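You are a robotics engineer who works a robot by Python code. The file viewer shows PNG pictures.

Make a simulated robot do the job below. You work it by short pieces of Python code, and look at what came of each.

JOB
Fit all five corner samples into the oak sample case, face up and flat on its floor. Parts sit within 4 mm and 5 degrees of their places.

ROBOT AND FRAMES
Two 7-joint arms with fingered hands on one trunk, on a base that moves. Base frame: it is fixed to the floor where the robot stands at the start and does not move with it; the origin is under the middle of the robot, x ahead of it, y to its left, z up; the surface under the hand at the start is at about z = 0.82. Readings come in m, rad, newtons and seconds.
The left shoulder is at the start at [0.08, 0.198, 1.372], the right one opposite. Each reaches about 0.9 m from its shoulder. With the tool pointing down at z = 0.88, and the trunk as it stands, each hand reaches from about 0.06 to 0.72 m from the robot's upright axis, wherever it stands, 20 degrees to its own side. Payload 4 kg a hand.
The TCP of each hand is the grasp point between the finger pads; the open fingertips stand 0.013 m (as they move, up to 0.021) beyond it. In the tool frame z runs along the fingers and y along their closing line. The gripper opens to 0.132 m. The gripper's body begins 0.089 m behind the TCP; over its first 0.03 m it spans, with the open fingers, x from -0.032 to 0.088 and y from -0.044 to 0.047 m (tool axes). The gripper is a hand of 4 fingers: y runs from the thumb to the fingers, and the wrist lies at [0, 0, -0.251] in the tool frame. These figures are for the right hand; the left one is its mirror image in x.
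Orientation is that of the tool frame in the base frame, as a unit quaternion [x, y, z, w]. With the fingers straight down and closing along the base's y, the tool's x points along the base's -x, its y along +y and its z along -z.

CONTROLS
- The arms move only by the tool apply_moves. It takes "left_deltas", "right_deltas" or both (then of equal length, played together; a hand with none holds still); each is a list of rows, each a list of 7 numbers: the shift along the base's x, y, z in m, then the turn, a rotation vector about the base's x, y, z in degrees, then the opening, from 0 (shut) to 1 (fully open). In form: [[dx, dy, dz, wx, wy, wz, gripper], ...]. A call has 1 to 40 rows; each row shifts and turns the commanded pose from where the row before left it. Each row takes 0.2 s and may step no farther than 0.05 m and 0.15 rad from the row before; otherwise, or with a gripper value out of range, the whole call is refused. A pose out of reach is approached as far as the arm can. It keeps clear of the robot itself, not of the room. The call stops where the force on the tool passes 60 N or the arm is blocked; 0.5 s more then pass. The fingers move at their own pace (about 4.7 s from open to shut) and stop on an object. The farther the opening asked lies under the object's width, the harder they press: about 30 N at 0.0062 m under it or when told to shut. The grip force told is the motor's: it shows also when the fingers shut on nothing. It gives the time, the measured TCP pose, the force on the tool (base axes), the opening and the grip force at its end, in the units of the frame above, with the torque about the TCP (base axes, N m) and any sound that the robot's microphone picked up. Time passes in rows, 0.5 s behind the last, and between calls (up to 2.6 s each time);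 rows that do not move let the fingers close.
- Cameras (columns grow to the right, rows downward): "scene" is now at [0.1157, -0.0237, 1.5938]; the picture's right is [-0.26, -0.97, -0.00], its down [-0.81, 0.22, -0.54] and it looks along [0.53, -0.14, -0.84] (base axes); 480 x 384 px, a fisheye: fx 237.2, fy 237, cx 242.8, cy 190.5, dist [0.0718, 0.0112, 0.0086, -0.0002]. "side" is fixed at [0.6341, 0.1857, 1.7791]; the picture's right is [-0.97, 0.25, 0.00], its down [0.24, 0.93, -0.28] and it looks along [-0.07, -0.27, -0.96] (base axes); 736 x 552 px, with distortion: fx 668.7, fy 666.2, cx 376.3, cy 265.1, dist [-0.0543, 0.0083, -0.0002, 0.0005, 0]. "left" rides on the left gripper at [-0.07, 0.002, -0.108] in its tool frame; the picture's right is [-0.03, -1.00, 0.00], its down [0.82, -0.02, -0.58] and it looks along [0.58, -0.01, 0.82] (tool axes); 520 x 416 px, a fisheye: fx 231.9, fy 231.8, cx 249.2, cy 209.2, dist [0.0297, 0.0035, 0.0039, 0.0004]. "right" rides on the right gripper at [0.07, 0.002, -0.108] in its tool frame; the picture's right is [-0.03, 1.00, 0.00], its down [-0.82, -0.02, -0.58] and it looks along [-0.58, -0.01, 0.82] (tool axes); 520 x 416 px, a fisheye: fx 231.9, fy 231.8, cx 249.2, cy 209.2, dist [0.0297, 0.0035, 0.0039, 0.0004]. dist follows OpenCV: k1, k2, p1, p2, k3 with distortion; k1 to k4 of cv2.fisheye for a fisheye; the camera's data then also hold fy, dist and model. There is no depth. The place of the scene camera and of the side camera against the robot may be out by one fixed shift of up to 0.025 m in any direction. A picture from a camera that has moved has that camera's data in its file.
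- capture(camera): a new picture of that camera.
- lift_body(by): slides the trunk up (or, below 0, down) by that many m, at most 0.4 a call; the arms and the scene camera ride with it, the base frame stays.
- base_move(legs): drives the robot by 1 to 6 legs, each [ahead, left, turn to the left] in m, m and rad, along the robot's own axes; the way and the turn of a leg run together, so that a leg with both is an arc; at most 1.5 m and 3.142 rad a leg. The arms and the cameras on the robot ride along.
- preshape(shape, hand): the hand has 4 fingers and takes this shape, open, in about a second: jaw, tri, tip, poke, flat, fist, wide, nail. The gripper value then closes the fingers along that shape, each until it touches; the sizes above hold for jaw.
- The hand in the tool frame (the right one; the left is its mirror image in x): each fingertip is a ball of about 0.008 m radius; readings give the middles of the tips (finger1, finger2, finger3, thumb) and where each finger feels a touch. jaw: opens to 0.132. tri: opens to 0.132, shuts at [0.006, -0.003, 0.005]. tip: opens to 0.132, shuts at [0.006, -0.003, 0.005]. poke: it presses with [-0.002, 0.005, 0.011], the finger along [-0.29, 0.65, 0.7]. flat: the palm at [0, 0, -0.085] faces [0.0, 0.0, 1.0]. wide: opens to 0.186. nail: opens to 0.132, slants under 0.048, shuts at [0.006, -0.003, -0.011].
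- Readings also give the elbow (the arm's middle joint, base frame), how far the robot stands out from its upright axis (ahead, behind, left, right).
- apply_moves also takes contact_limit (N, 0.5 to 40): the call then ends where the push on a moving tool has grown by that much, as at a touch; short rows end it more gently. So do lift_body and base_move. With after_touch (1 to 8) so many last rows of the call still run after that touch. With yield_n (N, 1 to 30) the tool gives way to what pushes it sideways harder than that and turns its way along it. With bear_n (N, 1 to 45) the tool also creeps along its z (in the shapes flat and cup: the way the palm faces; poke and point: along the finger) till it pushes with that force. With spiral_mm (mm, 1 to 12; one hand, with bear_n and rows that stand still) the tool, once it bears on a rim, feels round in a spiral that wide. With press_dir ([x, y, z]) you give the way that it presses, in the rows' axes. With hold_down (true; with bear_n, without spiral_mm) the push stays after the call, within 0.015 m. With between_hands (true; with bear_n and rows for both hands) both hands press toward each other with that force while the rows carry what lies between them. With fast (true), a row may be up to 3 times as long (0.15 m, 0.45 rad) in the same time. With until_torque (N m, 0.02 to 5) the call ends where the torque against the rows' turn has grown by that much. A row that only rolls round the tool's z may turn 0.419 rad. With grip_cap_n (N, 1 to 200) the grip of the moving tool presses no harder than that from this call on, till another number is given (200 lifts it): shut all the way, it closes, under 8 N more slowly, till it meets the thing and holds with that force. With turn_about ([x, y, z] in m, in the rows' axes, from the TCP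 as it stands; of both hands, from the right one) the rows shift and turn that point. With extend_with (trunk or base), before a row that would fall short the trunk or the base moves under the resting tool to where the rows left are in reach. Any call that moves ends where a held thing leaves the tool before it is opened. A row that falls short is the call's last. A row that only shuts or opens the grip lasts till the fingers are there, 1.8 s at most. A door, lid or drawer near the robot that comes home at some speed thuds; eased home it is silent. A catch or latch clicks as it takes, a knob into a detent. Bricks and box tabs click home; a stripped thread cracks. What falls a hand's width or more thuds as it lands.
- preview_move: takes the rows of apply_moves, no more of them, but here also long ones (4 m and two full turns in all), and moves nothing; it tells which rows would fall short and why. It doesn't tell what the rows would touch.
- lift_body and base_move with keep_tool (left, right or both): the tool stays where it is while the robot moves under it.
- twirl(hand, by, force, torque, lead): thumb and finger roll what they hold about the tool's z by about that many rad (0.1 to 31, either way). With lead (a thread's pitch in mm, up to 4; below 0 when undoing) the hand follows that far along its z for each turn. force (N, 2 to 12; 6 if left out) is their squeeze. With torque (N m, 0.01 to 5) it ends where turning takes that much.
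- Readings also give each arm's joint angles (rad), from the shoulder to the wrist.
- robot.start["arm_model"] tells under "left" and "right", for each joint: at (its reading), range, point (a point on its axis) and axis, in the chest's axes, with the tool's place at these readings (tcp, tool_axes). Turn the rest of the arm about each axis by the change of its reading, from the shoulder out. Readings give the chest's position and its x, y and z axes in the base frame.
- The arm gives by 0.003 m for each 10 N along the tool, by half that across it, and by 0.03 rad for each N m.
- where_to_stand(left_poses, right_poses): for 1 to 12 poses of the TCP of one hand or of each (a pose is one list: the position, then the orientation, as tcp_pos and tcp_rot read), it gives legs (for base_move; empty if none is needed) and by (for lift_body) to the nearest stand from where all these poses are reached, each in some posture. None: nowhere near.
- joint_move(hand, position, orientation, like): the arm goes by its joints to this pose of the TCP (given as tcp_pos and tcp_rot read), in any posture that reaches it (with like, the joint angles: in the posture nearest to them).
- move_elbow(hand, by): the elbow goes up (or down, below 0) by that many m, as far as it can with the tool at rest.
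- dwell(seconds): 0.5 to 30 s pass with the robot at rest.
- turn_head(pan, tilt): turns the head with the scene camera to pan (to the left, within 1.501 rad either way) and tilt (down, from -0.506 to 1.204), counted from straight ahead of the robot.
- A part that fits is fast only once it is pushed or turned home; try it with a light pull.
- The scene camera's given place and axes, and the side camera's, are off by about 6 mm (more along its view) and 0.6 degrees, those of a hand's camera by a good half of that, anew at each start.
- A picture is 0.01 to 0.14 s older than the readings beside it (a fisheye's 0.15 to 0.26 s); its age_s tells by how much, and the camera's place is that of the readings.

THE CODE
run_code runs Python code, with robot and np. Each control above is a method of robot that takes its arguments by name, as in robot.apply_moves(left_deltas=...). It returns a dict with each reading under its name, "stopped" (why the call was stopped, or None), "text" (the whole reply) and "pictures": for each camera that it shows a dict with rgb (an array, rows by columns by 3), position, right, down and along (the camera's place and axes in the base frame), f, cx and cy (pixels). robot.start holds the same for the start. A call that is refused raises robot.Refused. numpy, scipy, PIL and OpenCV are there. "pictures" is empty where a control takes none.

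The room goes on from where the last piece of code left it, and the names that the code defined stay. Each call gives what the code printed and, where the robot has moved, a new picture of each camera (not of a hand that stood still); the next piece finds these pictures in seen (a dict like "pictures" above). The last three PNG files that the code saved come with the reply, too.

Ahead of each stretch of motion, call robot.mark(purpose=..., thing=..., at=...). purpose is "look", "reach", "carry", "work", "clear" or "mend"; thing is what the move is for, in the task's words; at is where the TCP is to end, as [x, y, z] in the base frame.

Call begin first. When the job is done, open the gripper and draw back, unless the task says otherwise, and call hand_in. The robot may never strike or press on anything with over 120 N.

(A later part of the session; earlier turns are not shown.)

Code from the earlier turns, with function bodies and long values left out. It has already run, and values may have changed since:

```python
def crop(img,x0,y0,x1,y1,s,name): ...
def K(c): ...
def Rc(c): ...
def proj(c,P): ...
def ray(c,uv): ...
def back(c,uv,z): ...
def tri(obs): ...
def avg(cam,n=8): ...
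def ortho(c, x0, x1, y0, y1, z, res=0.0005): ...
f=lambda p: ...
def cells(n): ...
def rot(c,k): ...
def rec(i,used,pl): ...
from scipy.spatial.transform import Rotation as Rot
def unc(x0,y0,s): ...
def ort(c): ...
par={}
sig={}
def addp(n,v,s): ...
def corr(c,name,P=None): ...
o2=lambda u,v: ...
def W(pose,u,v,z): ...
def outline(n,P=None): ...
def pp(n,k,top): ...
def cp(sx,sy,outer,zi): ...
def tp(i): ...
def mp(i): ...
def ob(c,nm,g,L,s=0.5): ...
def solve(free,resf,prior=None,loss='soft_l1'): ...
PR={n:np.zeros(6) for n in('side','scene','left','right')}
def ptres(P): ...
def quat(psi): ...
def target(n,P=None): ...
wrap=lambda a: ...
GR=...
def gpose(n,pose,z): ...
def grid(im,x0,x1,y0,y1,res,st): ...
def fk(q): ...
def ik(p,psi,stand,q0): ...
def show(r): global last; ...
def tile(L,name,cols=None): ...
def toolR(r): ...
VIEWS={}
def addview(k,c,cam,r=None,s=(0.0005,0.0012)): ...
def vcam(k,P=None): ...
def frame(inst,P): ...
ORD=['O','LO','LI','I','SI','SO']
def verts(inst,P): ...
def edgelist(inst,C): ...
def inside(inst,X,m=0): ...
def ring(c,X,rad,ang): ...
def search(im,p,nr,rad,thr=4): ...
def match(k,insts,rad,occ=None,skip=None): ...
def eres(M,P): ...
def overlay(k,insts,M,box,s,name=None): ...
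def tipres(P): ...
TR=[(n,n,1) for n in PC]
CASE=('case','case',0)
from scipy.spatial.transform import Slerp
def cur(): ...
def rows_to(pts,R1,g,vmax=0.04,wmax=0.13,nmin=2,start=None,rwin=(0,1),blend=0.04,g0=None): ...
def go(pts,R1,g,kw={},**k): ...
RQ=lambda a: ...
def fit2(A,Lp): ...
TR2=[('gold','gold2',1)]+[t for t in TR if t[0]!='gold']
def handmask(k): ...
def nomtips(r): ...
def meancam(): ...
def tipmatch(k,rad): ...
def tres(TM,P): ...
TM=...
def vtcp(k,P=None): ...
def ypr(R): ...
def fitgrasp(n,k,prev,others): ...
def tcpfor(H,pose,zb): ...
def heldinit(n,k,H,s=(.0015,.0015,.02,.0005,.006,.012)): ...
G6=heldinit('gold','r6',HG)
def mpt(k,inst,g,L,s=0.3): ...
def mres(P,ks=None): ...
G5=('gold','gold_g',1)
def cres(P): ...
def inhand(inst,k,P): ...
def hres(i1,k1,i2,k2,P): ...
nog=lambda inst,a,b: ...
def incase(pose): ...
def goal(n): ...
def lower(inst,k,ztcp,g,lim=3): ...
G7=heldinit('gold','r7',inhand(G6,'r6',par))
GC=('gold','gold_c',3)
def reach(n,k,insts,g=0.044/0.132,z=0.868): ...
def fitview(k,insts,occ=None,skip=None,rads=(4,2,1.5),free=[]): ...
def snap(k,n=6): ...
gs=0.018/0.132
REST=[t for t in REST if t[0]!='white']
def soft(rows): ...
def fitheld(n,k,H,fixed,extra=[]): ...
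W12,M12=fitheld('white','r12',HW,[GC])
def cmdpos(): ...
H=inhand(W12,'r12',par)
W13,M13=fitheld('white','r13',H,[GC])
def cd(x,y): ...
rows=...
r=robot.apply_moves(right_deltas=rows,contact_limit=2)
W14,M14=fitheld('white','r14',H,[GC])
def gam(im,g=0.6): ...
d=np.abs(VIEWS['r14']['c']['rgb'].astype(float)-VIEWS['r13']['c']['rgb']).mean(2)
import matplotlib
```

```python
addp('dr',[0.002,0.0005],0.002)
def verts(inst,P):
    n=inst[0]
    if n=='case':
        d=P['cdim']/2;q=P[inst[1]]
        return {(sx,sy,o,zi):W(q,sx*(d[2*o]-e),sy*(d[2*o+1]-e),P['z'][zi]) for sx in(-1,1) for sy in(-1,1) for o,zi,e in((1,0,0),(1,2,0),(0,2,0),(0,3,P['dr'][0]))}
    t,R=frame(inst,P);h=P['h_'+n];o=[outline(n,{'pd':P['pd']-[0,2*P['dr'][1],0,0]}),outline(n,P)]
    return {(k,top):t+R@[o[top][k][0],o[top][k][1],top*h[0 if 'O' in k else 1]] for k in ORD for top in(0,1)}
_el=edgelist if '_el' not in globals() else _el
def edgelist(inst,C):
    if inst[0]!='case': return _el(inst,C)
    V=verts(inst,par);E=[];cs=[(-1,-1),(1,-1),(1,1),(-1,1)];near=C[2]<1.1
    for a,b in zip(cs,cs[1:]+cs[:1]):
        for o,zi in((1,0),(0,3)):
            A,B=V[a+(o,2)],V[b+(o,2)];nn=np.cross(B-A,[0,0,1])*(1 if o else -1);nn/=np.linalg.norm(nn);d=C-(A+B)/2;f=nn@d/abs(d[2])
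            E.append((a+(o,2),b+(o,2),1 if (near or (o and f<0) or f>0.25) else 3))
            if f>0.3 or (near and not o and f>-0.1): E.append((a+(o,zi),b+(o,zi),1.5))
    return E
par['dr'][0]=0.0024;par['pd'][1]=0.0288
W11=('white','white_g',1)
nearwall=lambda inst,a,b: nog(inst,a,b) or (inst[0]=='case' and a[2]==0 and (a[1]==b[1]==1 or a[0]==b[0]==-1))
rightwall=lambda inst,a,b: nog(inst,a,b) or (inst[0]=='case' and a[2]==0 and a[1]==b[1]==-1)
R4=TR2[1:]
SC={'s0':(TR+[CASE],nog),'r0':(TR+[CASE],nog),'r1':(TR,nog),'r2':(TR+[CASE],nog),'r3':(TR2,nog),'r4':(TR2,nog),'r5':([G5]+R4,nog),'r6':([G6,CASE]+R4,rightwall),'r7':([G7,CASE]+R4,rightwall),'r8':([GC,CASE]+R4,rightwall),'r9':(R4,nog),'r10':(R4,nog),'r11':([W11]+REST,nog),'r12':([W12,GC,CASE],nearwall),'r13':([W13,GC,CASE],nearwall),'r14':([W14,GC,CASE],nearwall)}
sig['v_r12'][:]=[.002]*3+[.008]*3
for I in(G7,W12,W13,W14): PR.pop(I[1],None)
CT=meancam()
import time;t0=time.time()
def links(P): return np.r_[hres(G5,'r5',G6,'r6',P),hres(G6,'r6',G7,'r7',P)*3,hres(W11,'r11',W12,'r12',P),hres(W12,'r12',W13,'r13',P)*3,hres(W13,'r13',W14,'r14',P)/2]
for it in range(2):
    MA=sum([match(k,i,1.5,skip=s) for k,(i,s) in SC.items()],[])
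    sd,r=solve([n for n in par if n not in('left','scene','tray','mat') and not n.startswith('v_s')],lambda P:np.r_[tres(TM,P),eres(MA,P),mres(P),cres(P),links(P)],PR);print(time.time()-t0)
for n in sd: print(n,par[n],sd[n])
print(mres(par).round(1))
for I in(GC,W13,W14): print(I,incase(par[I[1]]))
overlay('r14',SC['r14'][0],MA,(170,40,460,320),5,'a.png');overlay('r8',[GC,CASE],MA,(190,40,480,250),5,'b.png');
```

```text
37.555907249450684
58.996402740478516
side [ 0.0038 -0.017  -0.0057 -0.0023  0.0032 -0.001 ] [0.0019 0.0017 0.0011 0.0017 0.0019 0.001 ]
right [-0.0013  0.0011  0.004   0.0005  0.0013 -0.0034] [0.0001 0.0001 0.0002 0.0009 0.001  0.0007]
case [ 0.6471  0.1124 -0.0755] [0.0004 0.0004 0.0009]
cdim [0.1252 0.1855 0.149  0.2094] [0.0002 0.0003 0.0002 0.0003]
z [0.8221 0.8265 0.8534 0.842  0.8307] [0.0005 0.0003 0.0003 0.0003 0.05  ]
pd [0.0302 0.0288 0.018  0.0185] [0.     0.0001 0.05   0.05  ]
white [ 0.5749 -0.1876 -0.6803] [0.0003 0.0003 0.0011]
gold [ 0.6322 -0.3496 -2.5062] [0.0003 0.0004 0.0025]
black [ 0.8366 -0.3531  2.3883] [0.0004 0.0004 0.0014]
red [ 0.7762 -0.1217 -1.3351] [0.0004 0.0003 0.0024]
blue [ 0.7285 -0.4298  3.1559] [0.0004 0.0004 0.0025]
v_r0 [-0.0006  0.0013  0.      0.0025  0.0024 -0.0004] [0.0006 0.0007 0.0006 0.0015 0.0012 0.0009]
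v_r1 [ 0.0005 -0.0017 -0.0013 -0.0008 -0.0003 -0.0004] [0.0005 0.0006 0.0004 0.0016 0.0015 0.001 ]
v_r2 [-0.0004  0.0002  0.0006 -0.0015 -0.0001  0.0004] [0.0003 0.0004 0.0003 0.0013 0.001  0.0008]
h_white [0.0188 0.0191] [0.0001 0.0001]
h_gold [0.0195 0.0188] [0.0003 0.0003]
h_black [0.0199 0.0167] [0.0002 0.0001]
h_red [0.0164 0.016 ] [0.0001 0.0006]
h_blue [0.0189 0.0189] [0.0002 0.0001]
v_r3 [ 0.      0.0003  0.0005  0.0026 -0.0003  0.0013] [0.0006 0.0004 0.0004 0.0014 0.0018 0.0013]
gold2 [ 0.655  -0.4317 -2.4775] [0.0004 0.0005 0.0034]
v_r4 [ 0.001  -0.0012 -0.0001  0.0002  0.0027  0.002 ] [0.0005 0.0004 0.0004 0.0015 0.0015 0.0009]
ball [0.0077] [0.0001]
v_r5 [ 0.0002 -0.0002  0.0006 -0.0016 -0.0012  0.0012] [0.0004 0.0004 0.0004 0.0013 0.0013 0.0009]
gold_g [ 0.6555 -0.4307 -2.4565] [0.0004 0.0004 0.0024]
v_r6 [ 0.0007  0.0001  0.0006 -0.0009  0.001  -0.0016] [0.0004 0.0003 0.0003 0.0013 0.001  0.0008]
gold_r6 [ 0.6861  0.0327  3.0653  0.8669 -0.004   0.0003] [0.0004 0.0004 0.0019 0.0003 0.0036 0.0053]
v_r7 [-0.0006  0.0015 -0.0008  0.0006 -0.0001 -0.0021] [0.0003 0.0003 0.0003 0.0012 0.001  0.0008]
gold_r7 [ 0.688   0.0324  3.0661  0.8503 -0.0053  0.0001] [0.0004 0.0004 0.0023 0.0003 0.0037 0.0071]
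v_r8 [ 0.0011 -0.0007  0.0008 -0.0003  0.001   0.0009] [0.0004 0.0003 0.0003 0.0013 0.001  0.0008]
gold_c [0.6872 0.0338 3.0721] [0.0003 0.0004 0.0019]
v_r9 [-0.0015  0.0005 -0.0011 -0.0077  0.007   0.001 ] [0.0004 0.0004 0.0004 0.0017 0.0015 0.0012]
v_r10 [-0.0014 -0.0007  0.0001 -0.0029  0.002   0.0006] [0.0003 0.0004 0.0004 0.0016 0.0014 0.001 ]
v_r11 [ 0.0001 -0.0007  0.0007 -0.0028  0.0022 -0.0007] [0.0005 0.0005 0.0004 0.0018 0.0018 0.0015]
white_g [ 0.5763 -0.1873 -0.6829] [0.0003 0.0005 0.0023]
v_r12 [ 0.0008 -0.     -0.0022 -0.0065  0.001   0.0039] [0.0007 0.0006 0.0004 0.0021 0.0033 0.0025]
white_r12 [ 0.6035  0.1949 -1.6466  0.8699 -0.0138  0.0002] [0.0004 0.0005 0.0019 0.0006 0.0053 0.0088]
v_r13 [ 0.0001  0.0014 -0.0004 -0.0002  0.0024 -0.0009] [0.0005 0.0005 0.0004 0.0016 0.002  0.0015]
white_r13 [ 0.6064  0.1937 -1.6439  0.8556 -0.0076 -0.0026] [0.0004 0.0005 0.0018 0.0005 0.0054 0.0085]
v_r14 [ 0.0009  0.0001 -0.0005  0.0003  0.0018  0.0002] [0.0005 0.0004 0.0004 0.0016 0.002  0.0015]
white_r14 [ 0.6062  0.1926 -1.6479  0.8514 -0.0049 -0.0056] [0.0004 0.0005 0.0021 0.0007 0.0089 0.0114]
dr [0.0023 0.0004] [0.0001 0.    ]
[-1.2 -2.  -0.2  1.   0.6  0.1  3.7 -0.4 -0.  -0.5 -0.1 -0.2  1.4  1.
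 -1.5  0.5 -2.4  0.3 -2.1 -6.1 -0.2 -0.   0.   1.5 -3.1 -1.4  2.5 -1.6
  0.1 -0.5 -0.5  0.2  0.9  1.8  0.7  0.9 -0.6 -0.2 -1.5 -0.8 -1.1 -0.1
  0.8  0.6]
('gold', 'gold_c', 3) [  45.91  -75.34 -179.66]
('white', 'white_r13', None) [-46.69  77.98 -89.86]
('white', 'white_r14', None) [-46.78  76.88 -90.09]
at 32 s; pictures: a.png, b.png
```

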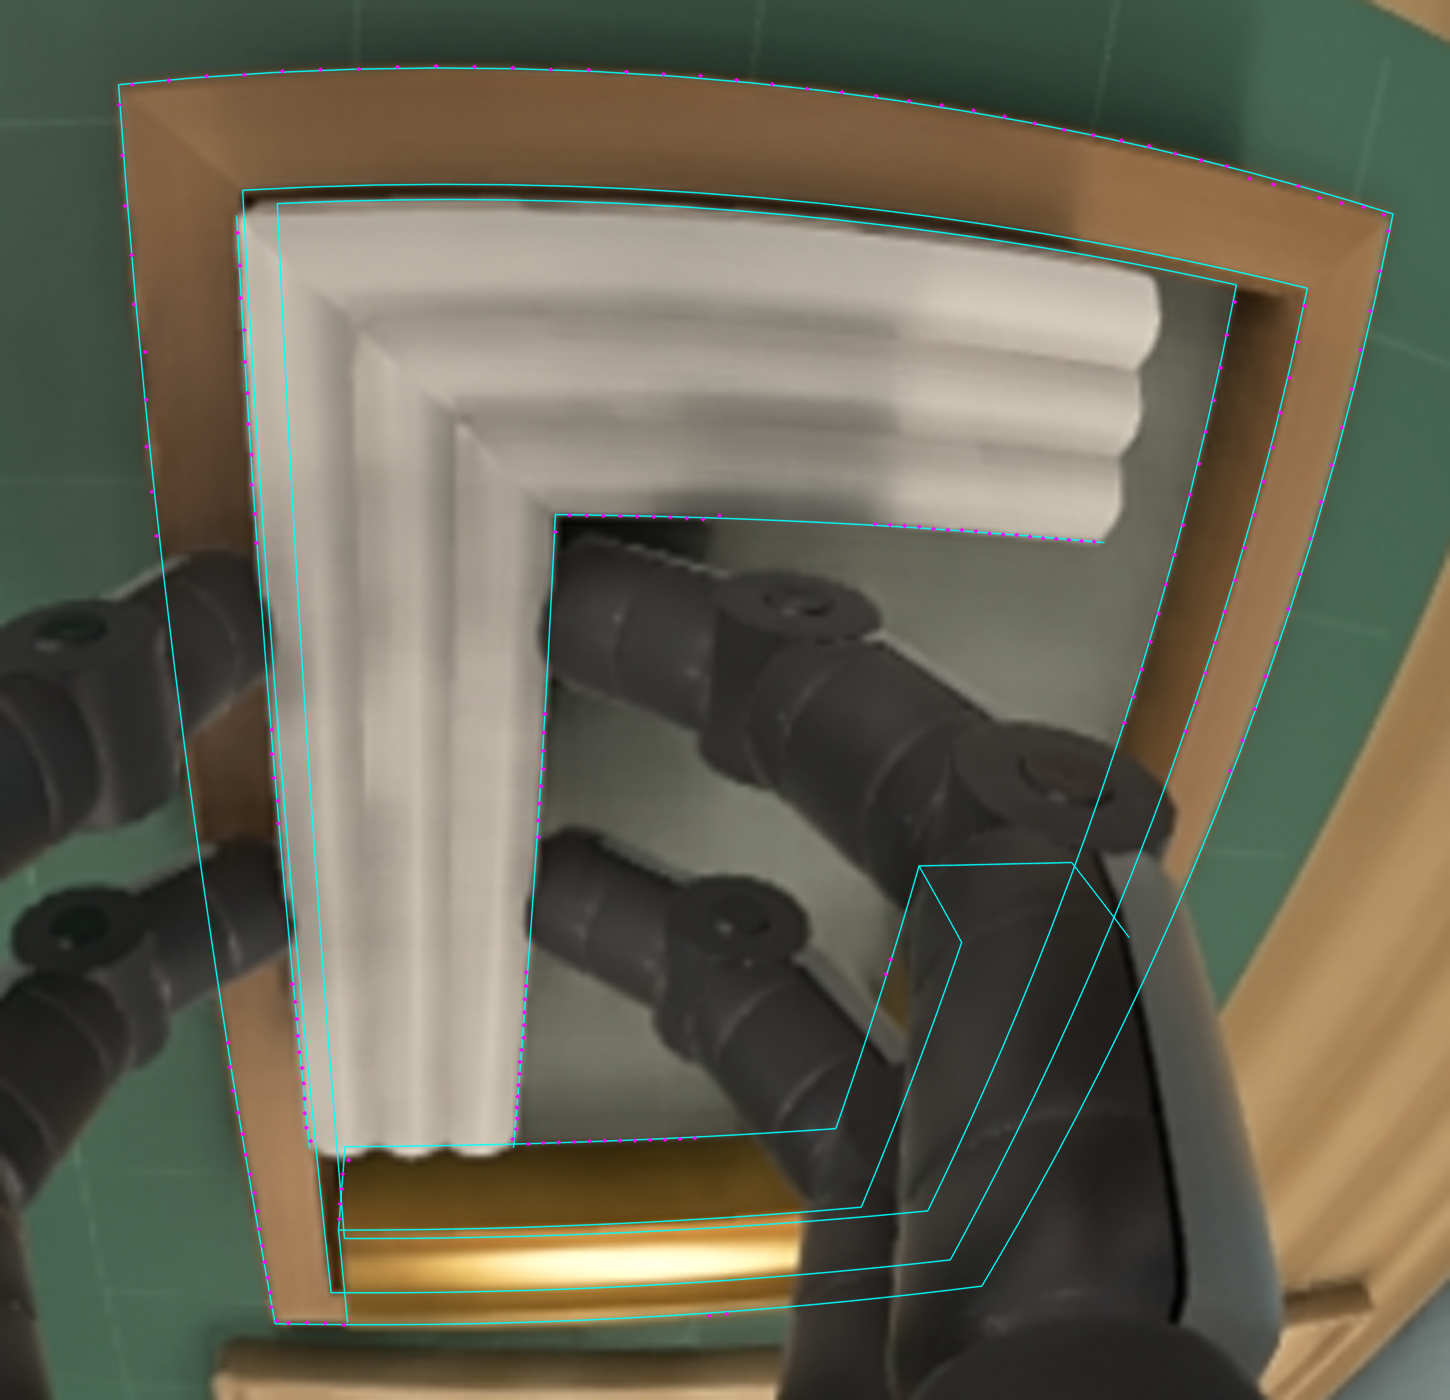

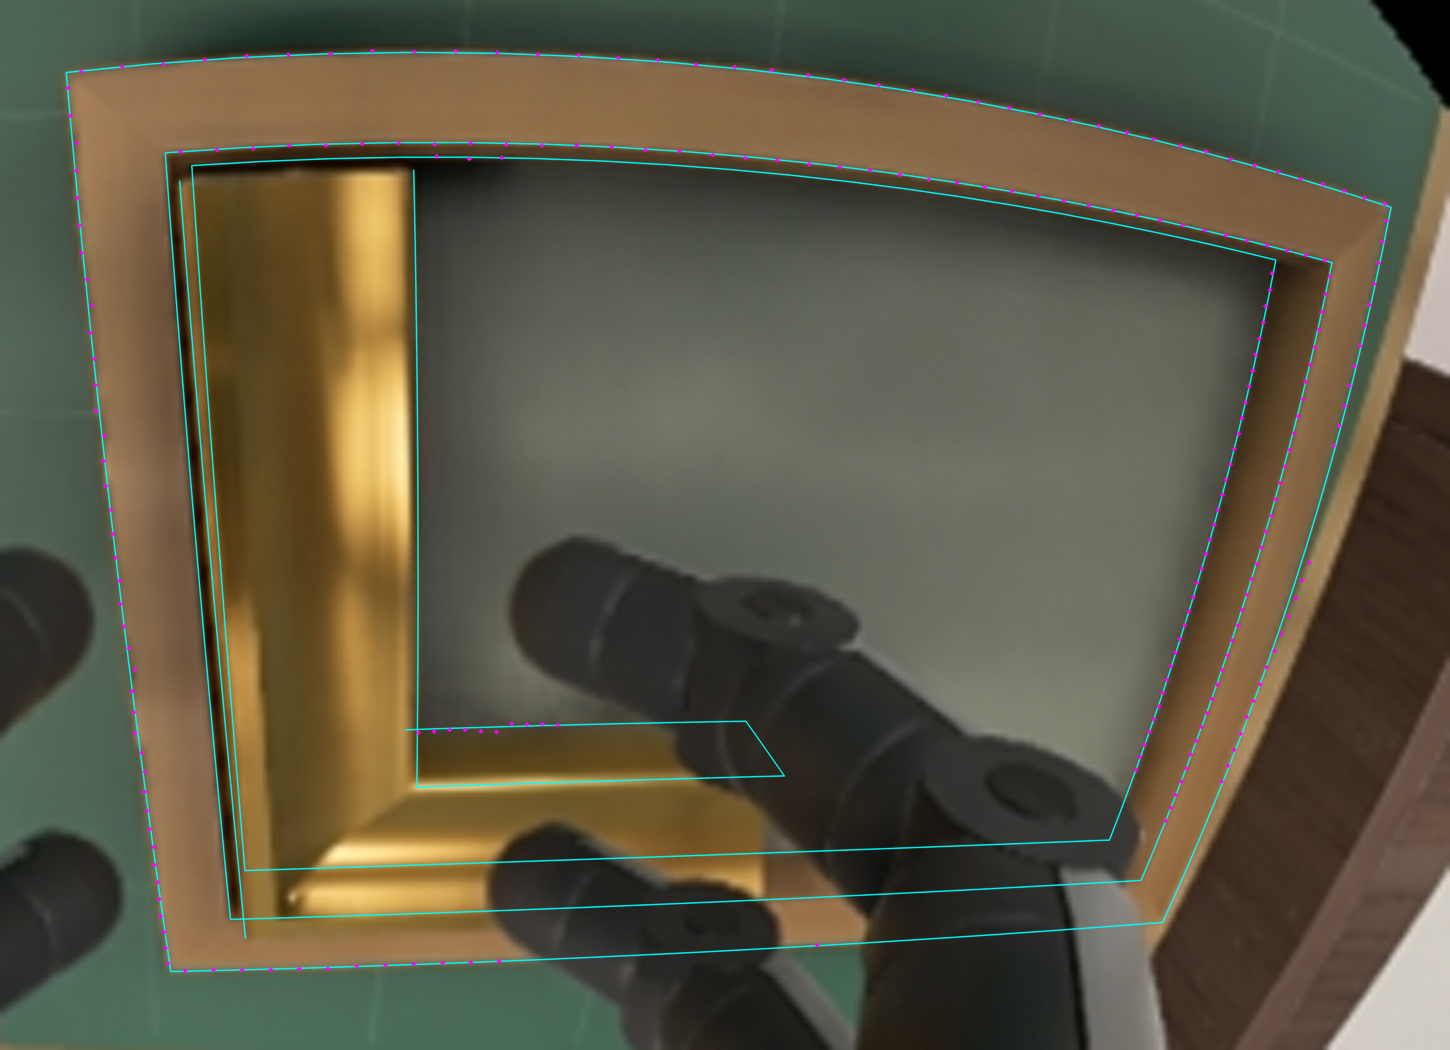

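```python
OFF={'gold':(0.5,0),'white':(-0.6,0.4),'black':(0,0),'red':(0,0),'blue':(0,0)}
rows=[[*cd(x,y),-z/1e3,0,0,0,gs] for x,y,z in((0.4,-1.0,0.6),(0,0,1.4),(0,0,1.2),(0,0,0.8),(0,0,0.4))]
r=robot.apply_moves(right_deltas=rows,contact_limit=2.5);show(r)
def release(n,k,g1=0.034,g2=0.044):
    p0=cur()[0];robot.mark(purpose='clear',thing=n+' corner sample',at=[float(p0[0]),float(p0[1]),float(p0[2]+0.038)])
    r=robot.apply_moves(right_deltas=[[0,0,0,0,0,0,g1/0.132]]+[[0,0,dz,0,0,0,g2/0.132] for dz in(0.004,0.012,0.014,0.008)]);show(r)
    print([l for l in r['text'].split('\n') if 'sound' in l or 'heard' in l])
    snap('r%d'%k);addview('s%d'%k,avg('side'),'side',s=(1e-5,1e-5))
    addp(n+'_c',goal(n),[.003,.003,.03]);return (n,n+'_c',3)
if r['right_tcp_pos'][2]<0.8695:
    WC=release('white',15)
    M15=fitview('r15',[CASE,GC,WC],skip=nearwall,free=['white_c']);print(incase(par['white_c']))
    overlay('r15',[CASE,GC,WC],M15,(170,40,430,290),5,'a.png');overlay('s15',[CASE,GC,WC],[],(275,325,435,510),6,'c.png');
```

```text
t 33.1 stop None pos [0.6032 0.1449 0.8678] ypr [-93.89  -0.17  -0.16] F [-0.1, -0.2, 1.4] M [-0.02, 0.06, 0.01] w 0.0256 g 11.7
  tips [[0.018, 0.0201, 0.0047], [-0.0184, 0.0203, 0.0048], [-0.0183, -0.0202, 0.0059], [0.0183, -0.0196, 0.0053]]
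t 35.2 stop None pos [0.6033 0.1443 0.9045] ypr [-93.89  -0.08  -0.08] F [-0.4, 0.0, 0.8] M [0.02, -0.02, 0.01] w 0.0443 g 0.1
  tips [[0.018, 0.0305, 0.0052], [-0.0177, 0.0306, 0.0044], [-0.0184, -0.0294, 0.0049], [0.0181, -0.0303, 0.0051]]
[]
r15 tcp [0.6026 0.1464 0.9024] [-93.73  -0.2   -0.09] dv [-0.0001 -0.0017  0.0019  0.0011  0.0022 -0.0021]
[-43.56  75.01 -89.39]
at 35 s; pictures: scene, right, side, a.png, c.png
```

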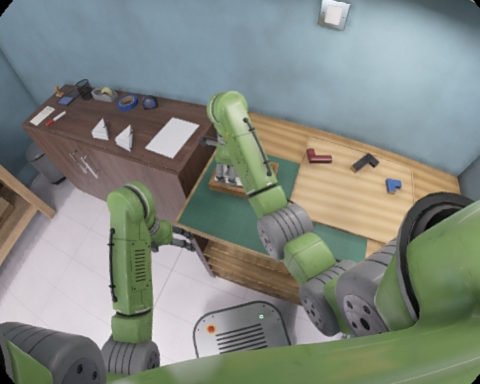

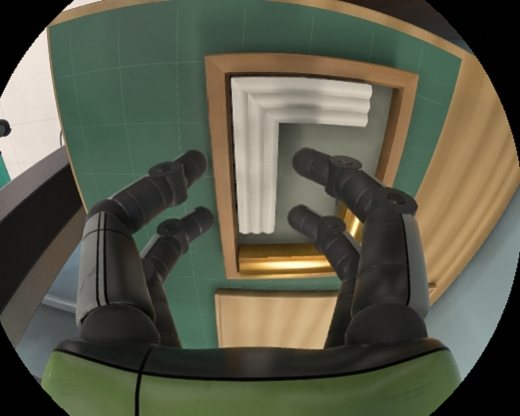

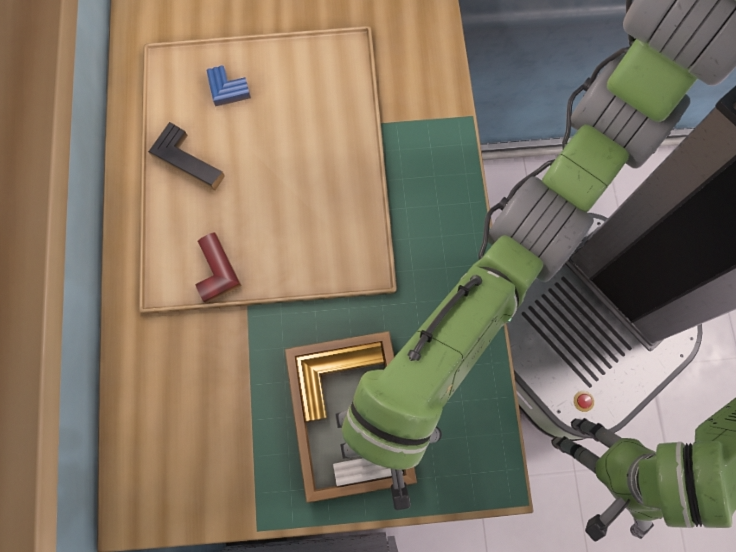

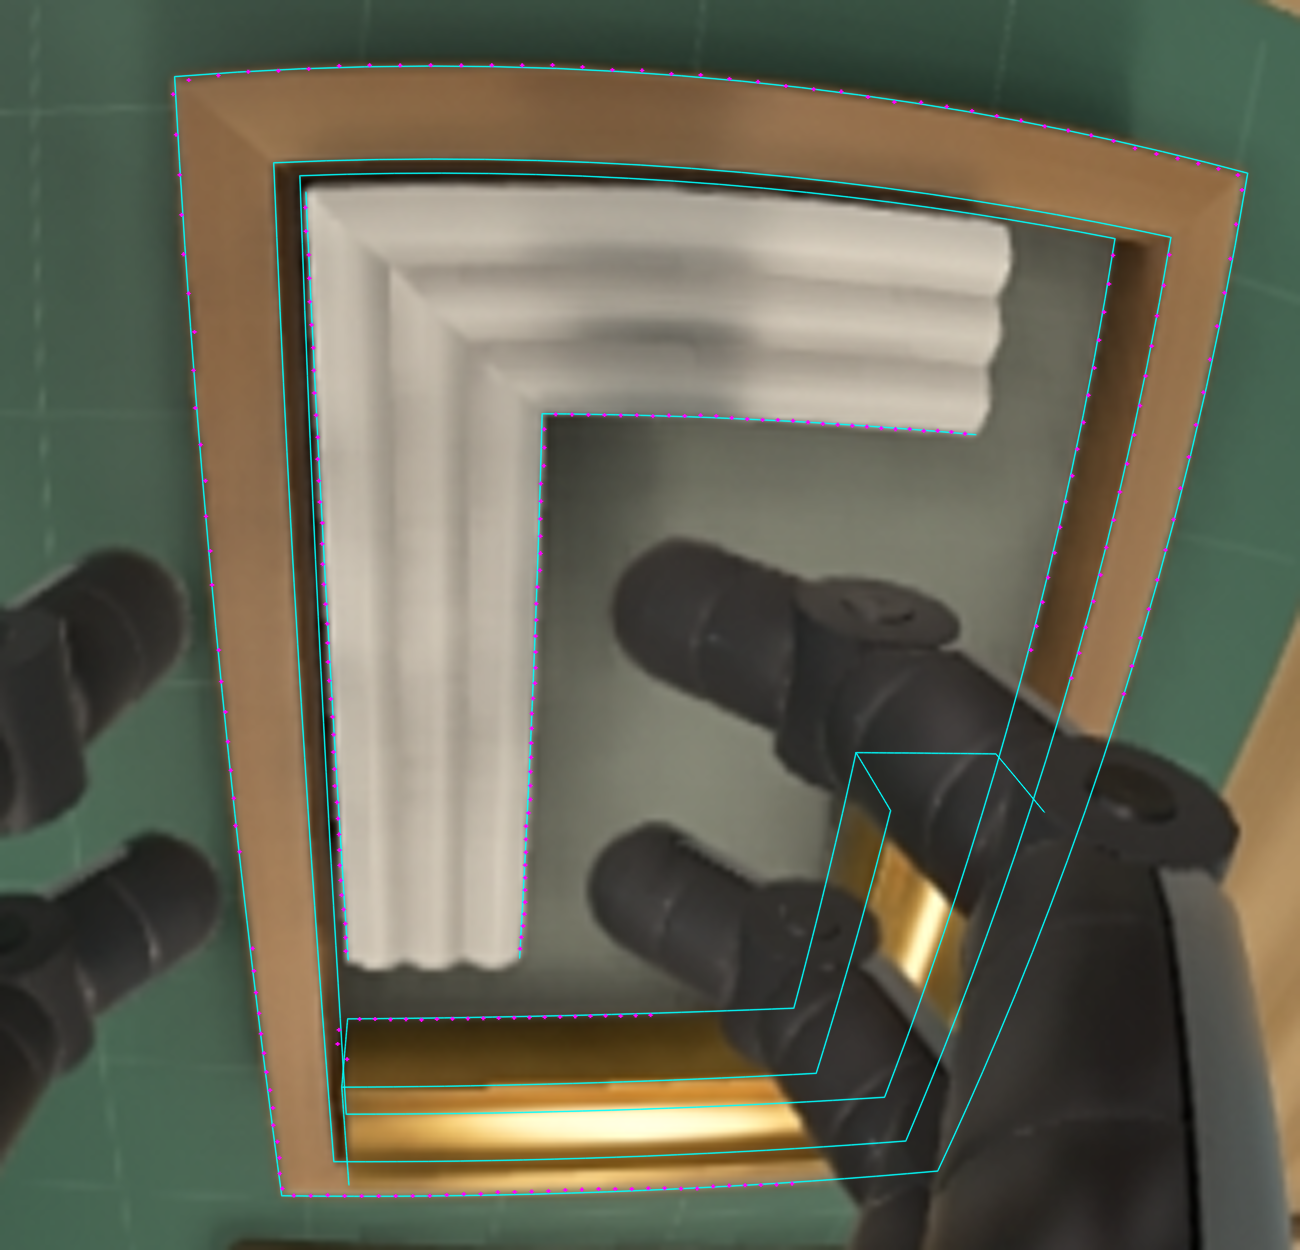

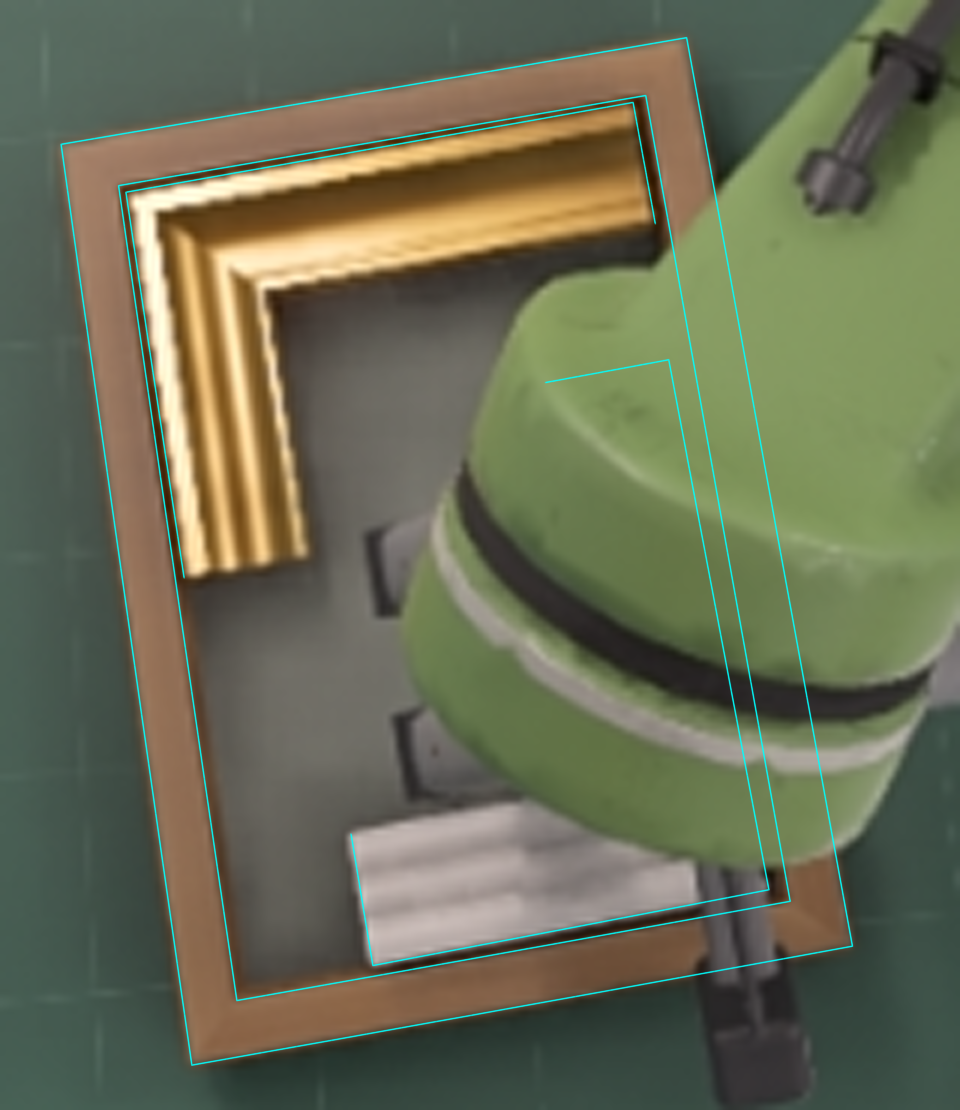

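```python
GR['black']=(0.045,0,np.pi);GR['red']=(0.045,0,0)
def reach(n,k,insts,start,g=0.044/0.132,z=0.866):
    p,a=gpose(n,par[n],z)
    robot.mark(purpose='reach',thing=n+' corner sample',at=[float(p[0]),float(p[1]),0.846])
    rows=soft(rows_to([[p[0],p[1],0.9],p],RQ(a),g,rwin=(0,0.9),blend=0.07,start=start))
    t=robot.preview_move(right_deltas=rows)['text'];print(t);assert t.startswith('every row')
    show(robot.apply_moves(right_deltas=rows));snap(k);sig['v_'+k][:]=[.0015]*3+[.006]*3
    M=fitview(k,insts);overlay(k,insts,M,(100,20,420,340),3.5,'a.png');print('aim',p,np.degrees(a),'cmd',cmdpos())
reach('black','r16',REST,(cmdpos(),RQ(np.radians(-93.9))))
addview('s16',avg('side',10),'side',s=(1e-5,1e-5));overlay('s16',[CASE,GC,WC],[],(275,325,435,510),6,'c.png');
```

```text
every row is in reach
right fingertips at the last pose, as now bent (base frame): [[0.811, -0.289, 0.861], [0.837, -0.313, 0.861], [0.796, -0.357, 0.861], [0.77, -0.332, 0.861]]
t 40.3 stop None pos [ 0.804  -0.3229  0.8652] ypr [-43.18  -0.34  -0.24] F [-0.6, 0.3, 0.1] M [0.04, -0.04, 0.01] w 0.0443 g 0.1
  tips [[0.018, 0.0305, 0.0052], [-0.0177, 0.0306, 0.0044], [-0.0184, -0.0294, 0.0049], [0.0181, -0.0303, 0.0051]]
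r16 tcp [ 0.8048 -0.3223  0.8657] [-43.22  -0.51  -0.11] dv [ 0.0006 -0.0003 -0.0001 -0.005   0.0018  0.0023]
aim [ 0.8038 -0.3223  0.866 ] -43.16159734144434 cmd [ 0.8033 -0.323   0.8659]
at 40 s; pictures: scene, right, side, a.png, c.png
```

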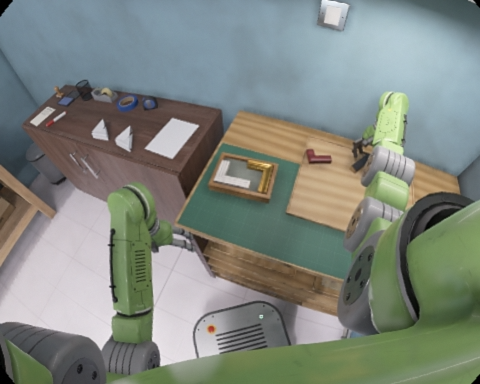

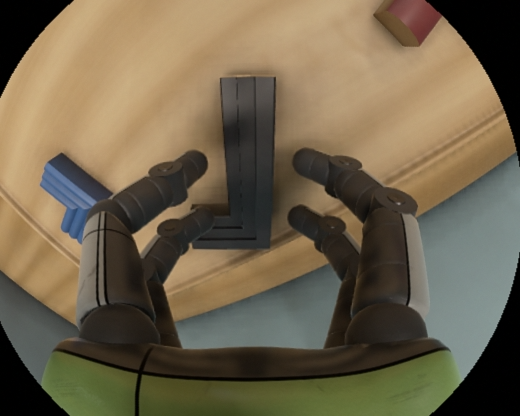

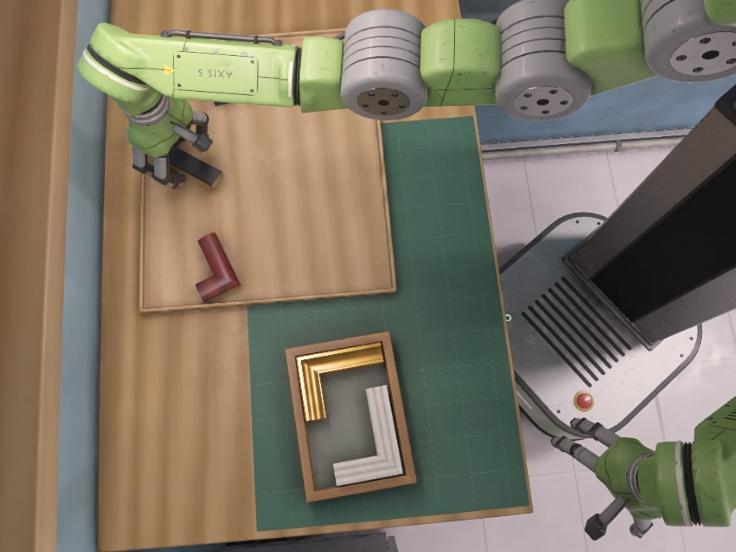

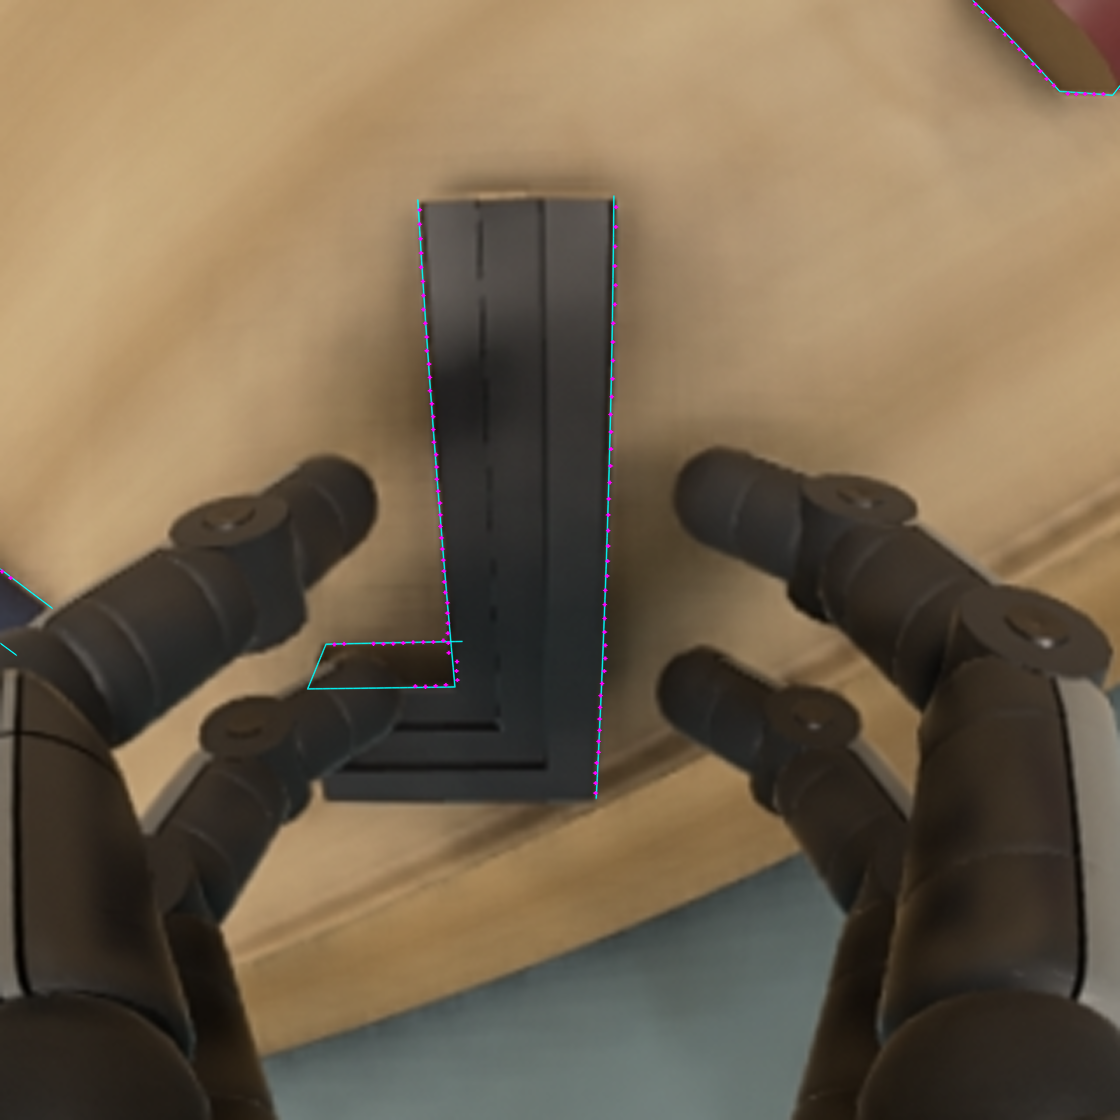

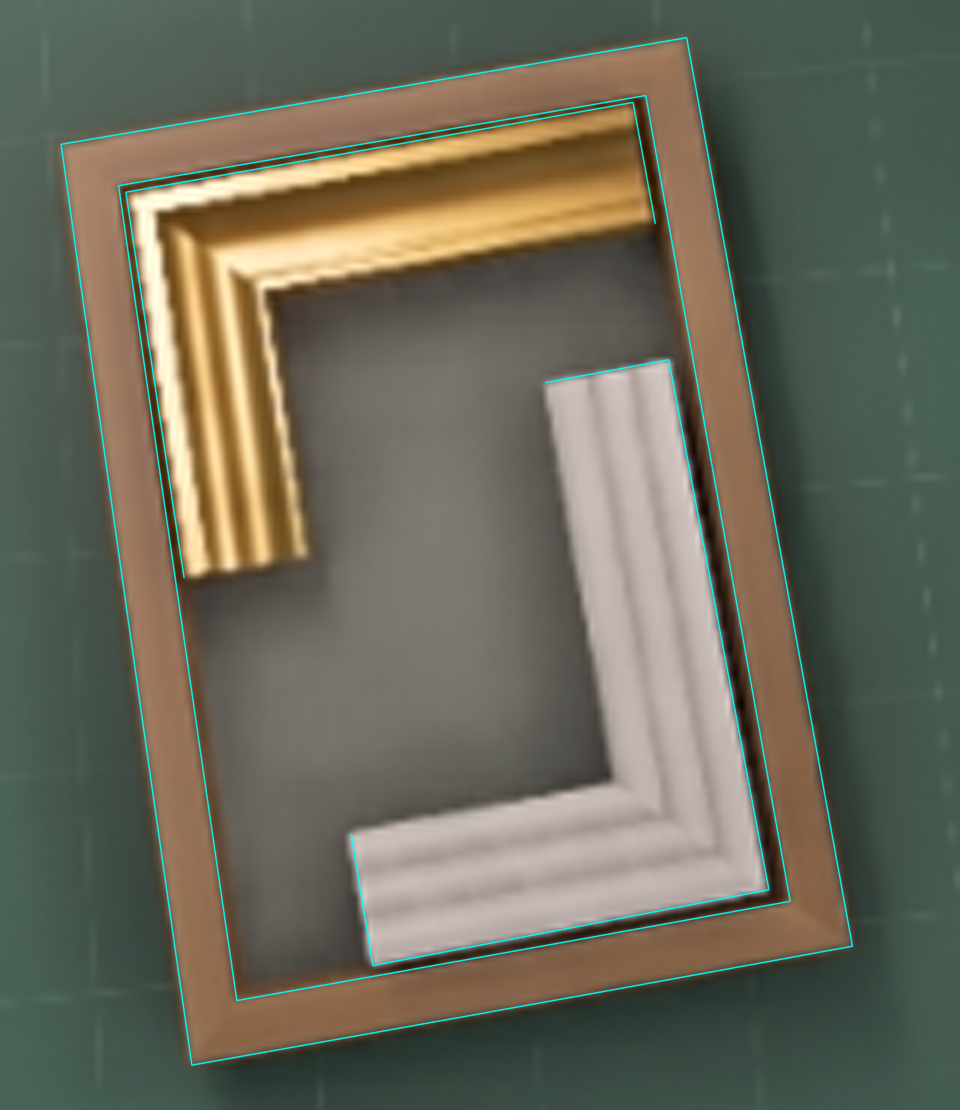

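```python
def grasp(n,k,h,g=0.044/0.132,gs=gs):
    p,a=gpose(n,par[n],par['z'][1]+h);s=vtcp(k);R0=Slerp([0,1],Rot.concatenate([s[1],RQ(a)]))(0.4)
    rows=rows_to([p],RQ(a),g,vmax=0.008,start=(s[0],R0))+[[0,0,0,0,0,0,gs]]*2
    r=robot.apply_moves(right_deltas=rows,grip_cap_n=12);show(r);print(r.get('right_touch'))
grasp('black','r16',0.019)
snap('r17');REST=[t for t in REST if t[0]!='black']
HK,M17=fitgrasp('black','r17','black',REST);print(cmdpos())
```

```text
t 42.5 stop None pos [ 0.8049 -0.3234  0.8469] ypr [-43.07   0.21  -0.08] F [-0.1, 0.0, 0.8] M [0.0, -0.03, -0.02] w 0.0274 g 12.0
  tips [[0.0184, 0.0206, 0.0037], [-0.0179, 0.0181, 0.0045], [-0.0184, -0.0197, 0.0039], [0.0181, -0.0194, 0.0042]]
[[0.0182, 0.0152, 0.0035], [-0.0181, 0.0144, 0.0042], [-0.0185, -0.0153, 0.0041], [0.0173, -0.0133, 0.0038]]
tcp [ 0.8042 -0.3217  0.846 ] [-43.17   0.24  -0.48] piece [ 0.8367 -0.3529  2.3802] in hand [-0.0451 -0.0004  0.0193] [179.5392   0.2407  -0.4866]
[ 0.8026 -0.323   0.8461]
at 43 s; pictures: scene, right, side, b.png
```

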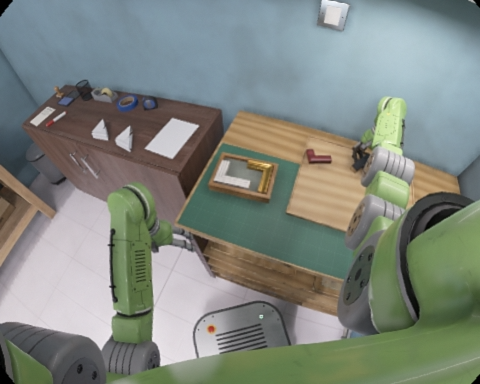

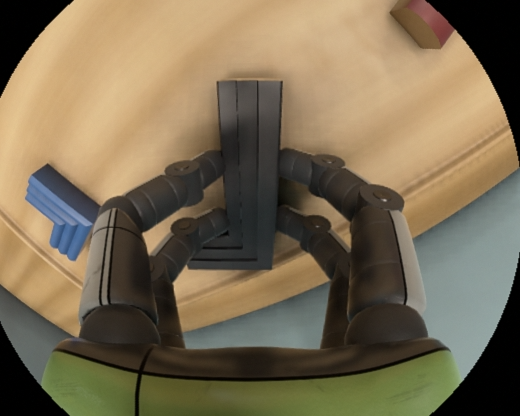

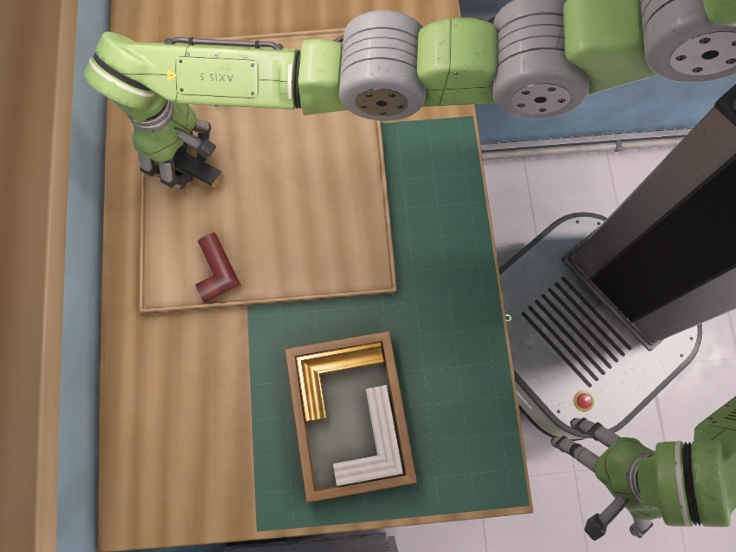

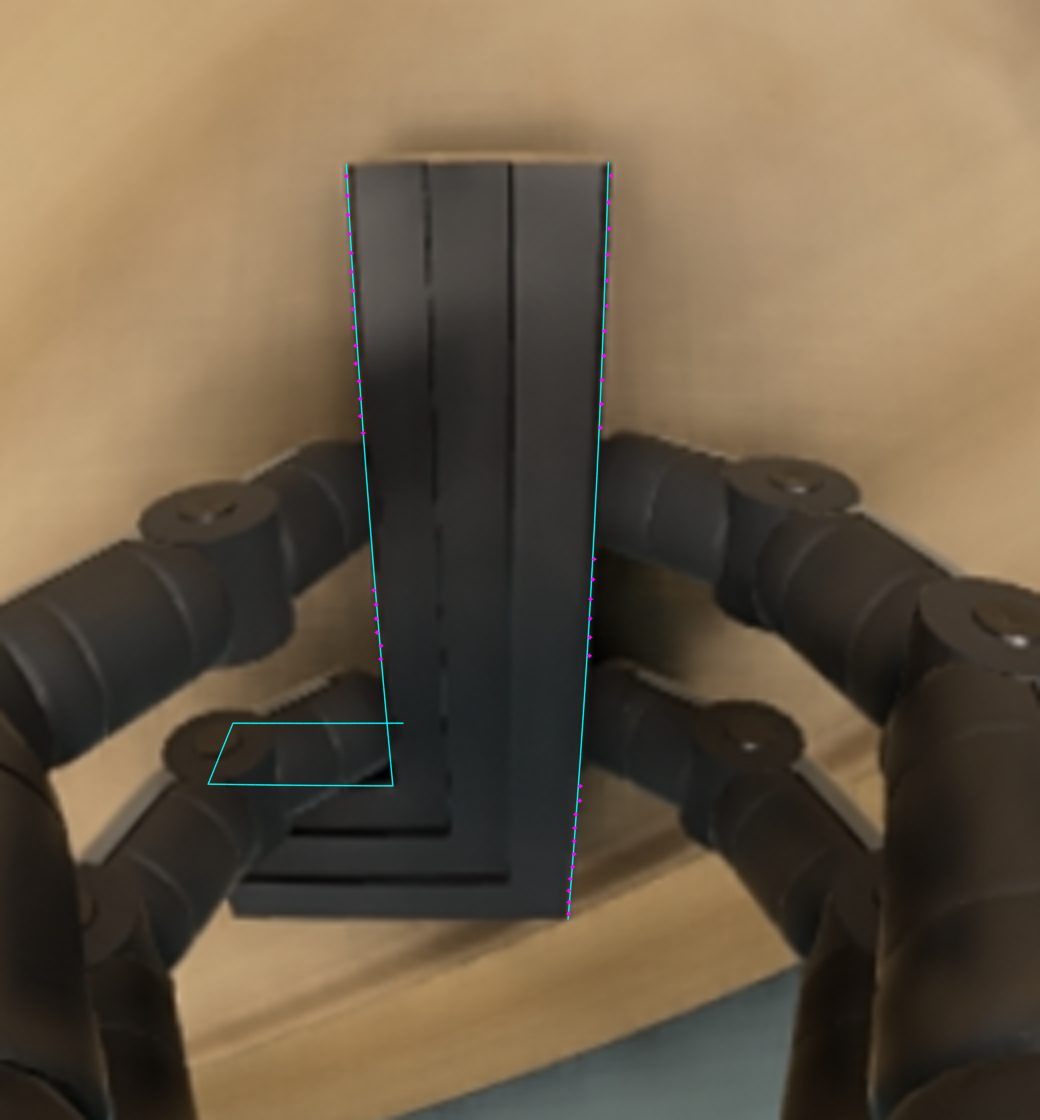

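```python
_el2=edgelist if '_el2' not in globals() else _el2
def edgelist(inst,C):
    E=_el2(inst,C)
    if inst[0]=='black' and C[2]<1.1:
        have={(a,b) for a,b,_ in E};V=verts(inst,par)
        for a,b in((('SO',1),('O',1)),(('O',1),('LO',1))):
            if (a,b) not in have: E.append((a,b,1))
        if (('LO',1),('LI',1)) not in have and np.linalg.norm((V['LO',1]-C)[:2])<0.06: E.append((('LO',1),('LI',1),1))
    return E
HK,M17=fitgrasp('black','r17','black',REST)
def carry(n,H,k,off,zb=0.867,gs=gs):
    g=goal(n);g[:2]+=cd(*off);p,R=tcpfor(H,g,zb);R=RQ(np.radians(ypr(R)[0]));s=vtcp(k);p0=s[0];print(p,ypr(R))
    rows=soft(rows_to([[p0[0],p0[1],0.902],[p[0],p[1],0.902],p],R,gs,rwin=(0.06,0.9),start=(p0,RQ(np.radians(ypr(s[1])[0])))))+[[0,0,0,0,0,0,gs]]
    t=robot.preview_move(right_deltas=rows)['text'];print(t);assert t.startswith('every row')
    robot.mark(purpose='carry',thing=n+' corner sample',at=[float(p[0]),float(p[1]),0.876])
    show(robot.apply_moves(right_deltas=rows));print(last.get('right_touch'))
OFF['black']=(0,-0.3)
carry('black',HK,'r17',(3.5,0))
snap('r18');addview('s18',avg('side'),'side',s=(1e-5,1e-5))
K18,M18=fitheld('black','r18',HK,[GC,WC]);print(cmdpos())
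overlay('s18',[CASE,GC,WC,K18],[],(275,325,435,510),6,'c.png');
```

```text
tcp [ 0.8042 -0.3217  0.8461] [-43.17   0.23  -0.48] piece [ 0.8368 -0.3531  2.3799] in hand [-0.0452 -0.0004  0.0193] [179.5206   0.221   -0.4812]
[0.6357 0.1128 0.8865] [-93.85   0.     0.  ]
every row is in reach
right fingertips at the last pose, as now bent (base frame): [[0.655, 0.128, 0.882], [0.651, 0.092, 0.882], [0.613, 0.095, 0.882], [0.615, 0.131, 0.882]]
t 47.4 stop None pos [0.6325 0.1118 0.8861] ypr [-93.97   0.24  -0.09] F [-0.2, 0.2, -0.7] M [0.0, -0.02, 0.0] w 0.0274 g 11.9
  tips [[0.0184, 0.0206, 0.0037], [-0.0179, 0.0181, 0.0045], [-0.0184, -0.0197, 0.0039], [0.0181, -0.0194, 0.0042]]
[[0.0192, 0.0145, 0.0037], [-0.0178, 0.0138, 0.0041], [-0.0182, -0.0142, 0.0039], [0.0177, -0.0139, 0.0046]]
r18 tcp [0.6312 0.1156 0.8891] [-94.6   -1.19   0.29] dv [-0.0014 -0.0035 -0.0028 -0.0244 -0.0003  0.0132]
tcp [0.6308 0.1156 0.8891] [-94.76  -1.73   0.62] piece [-17.67 -43.58  88.99] z,tilt [ 0.8713  0.0527 -0.0013] goal [-15.12 -45.65  90.  ]
[0.6336 0.1114 0.8861]
at 47 s; pictures: scene, right, side, b.png, a.png, c.png
```

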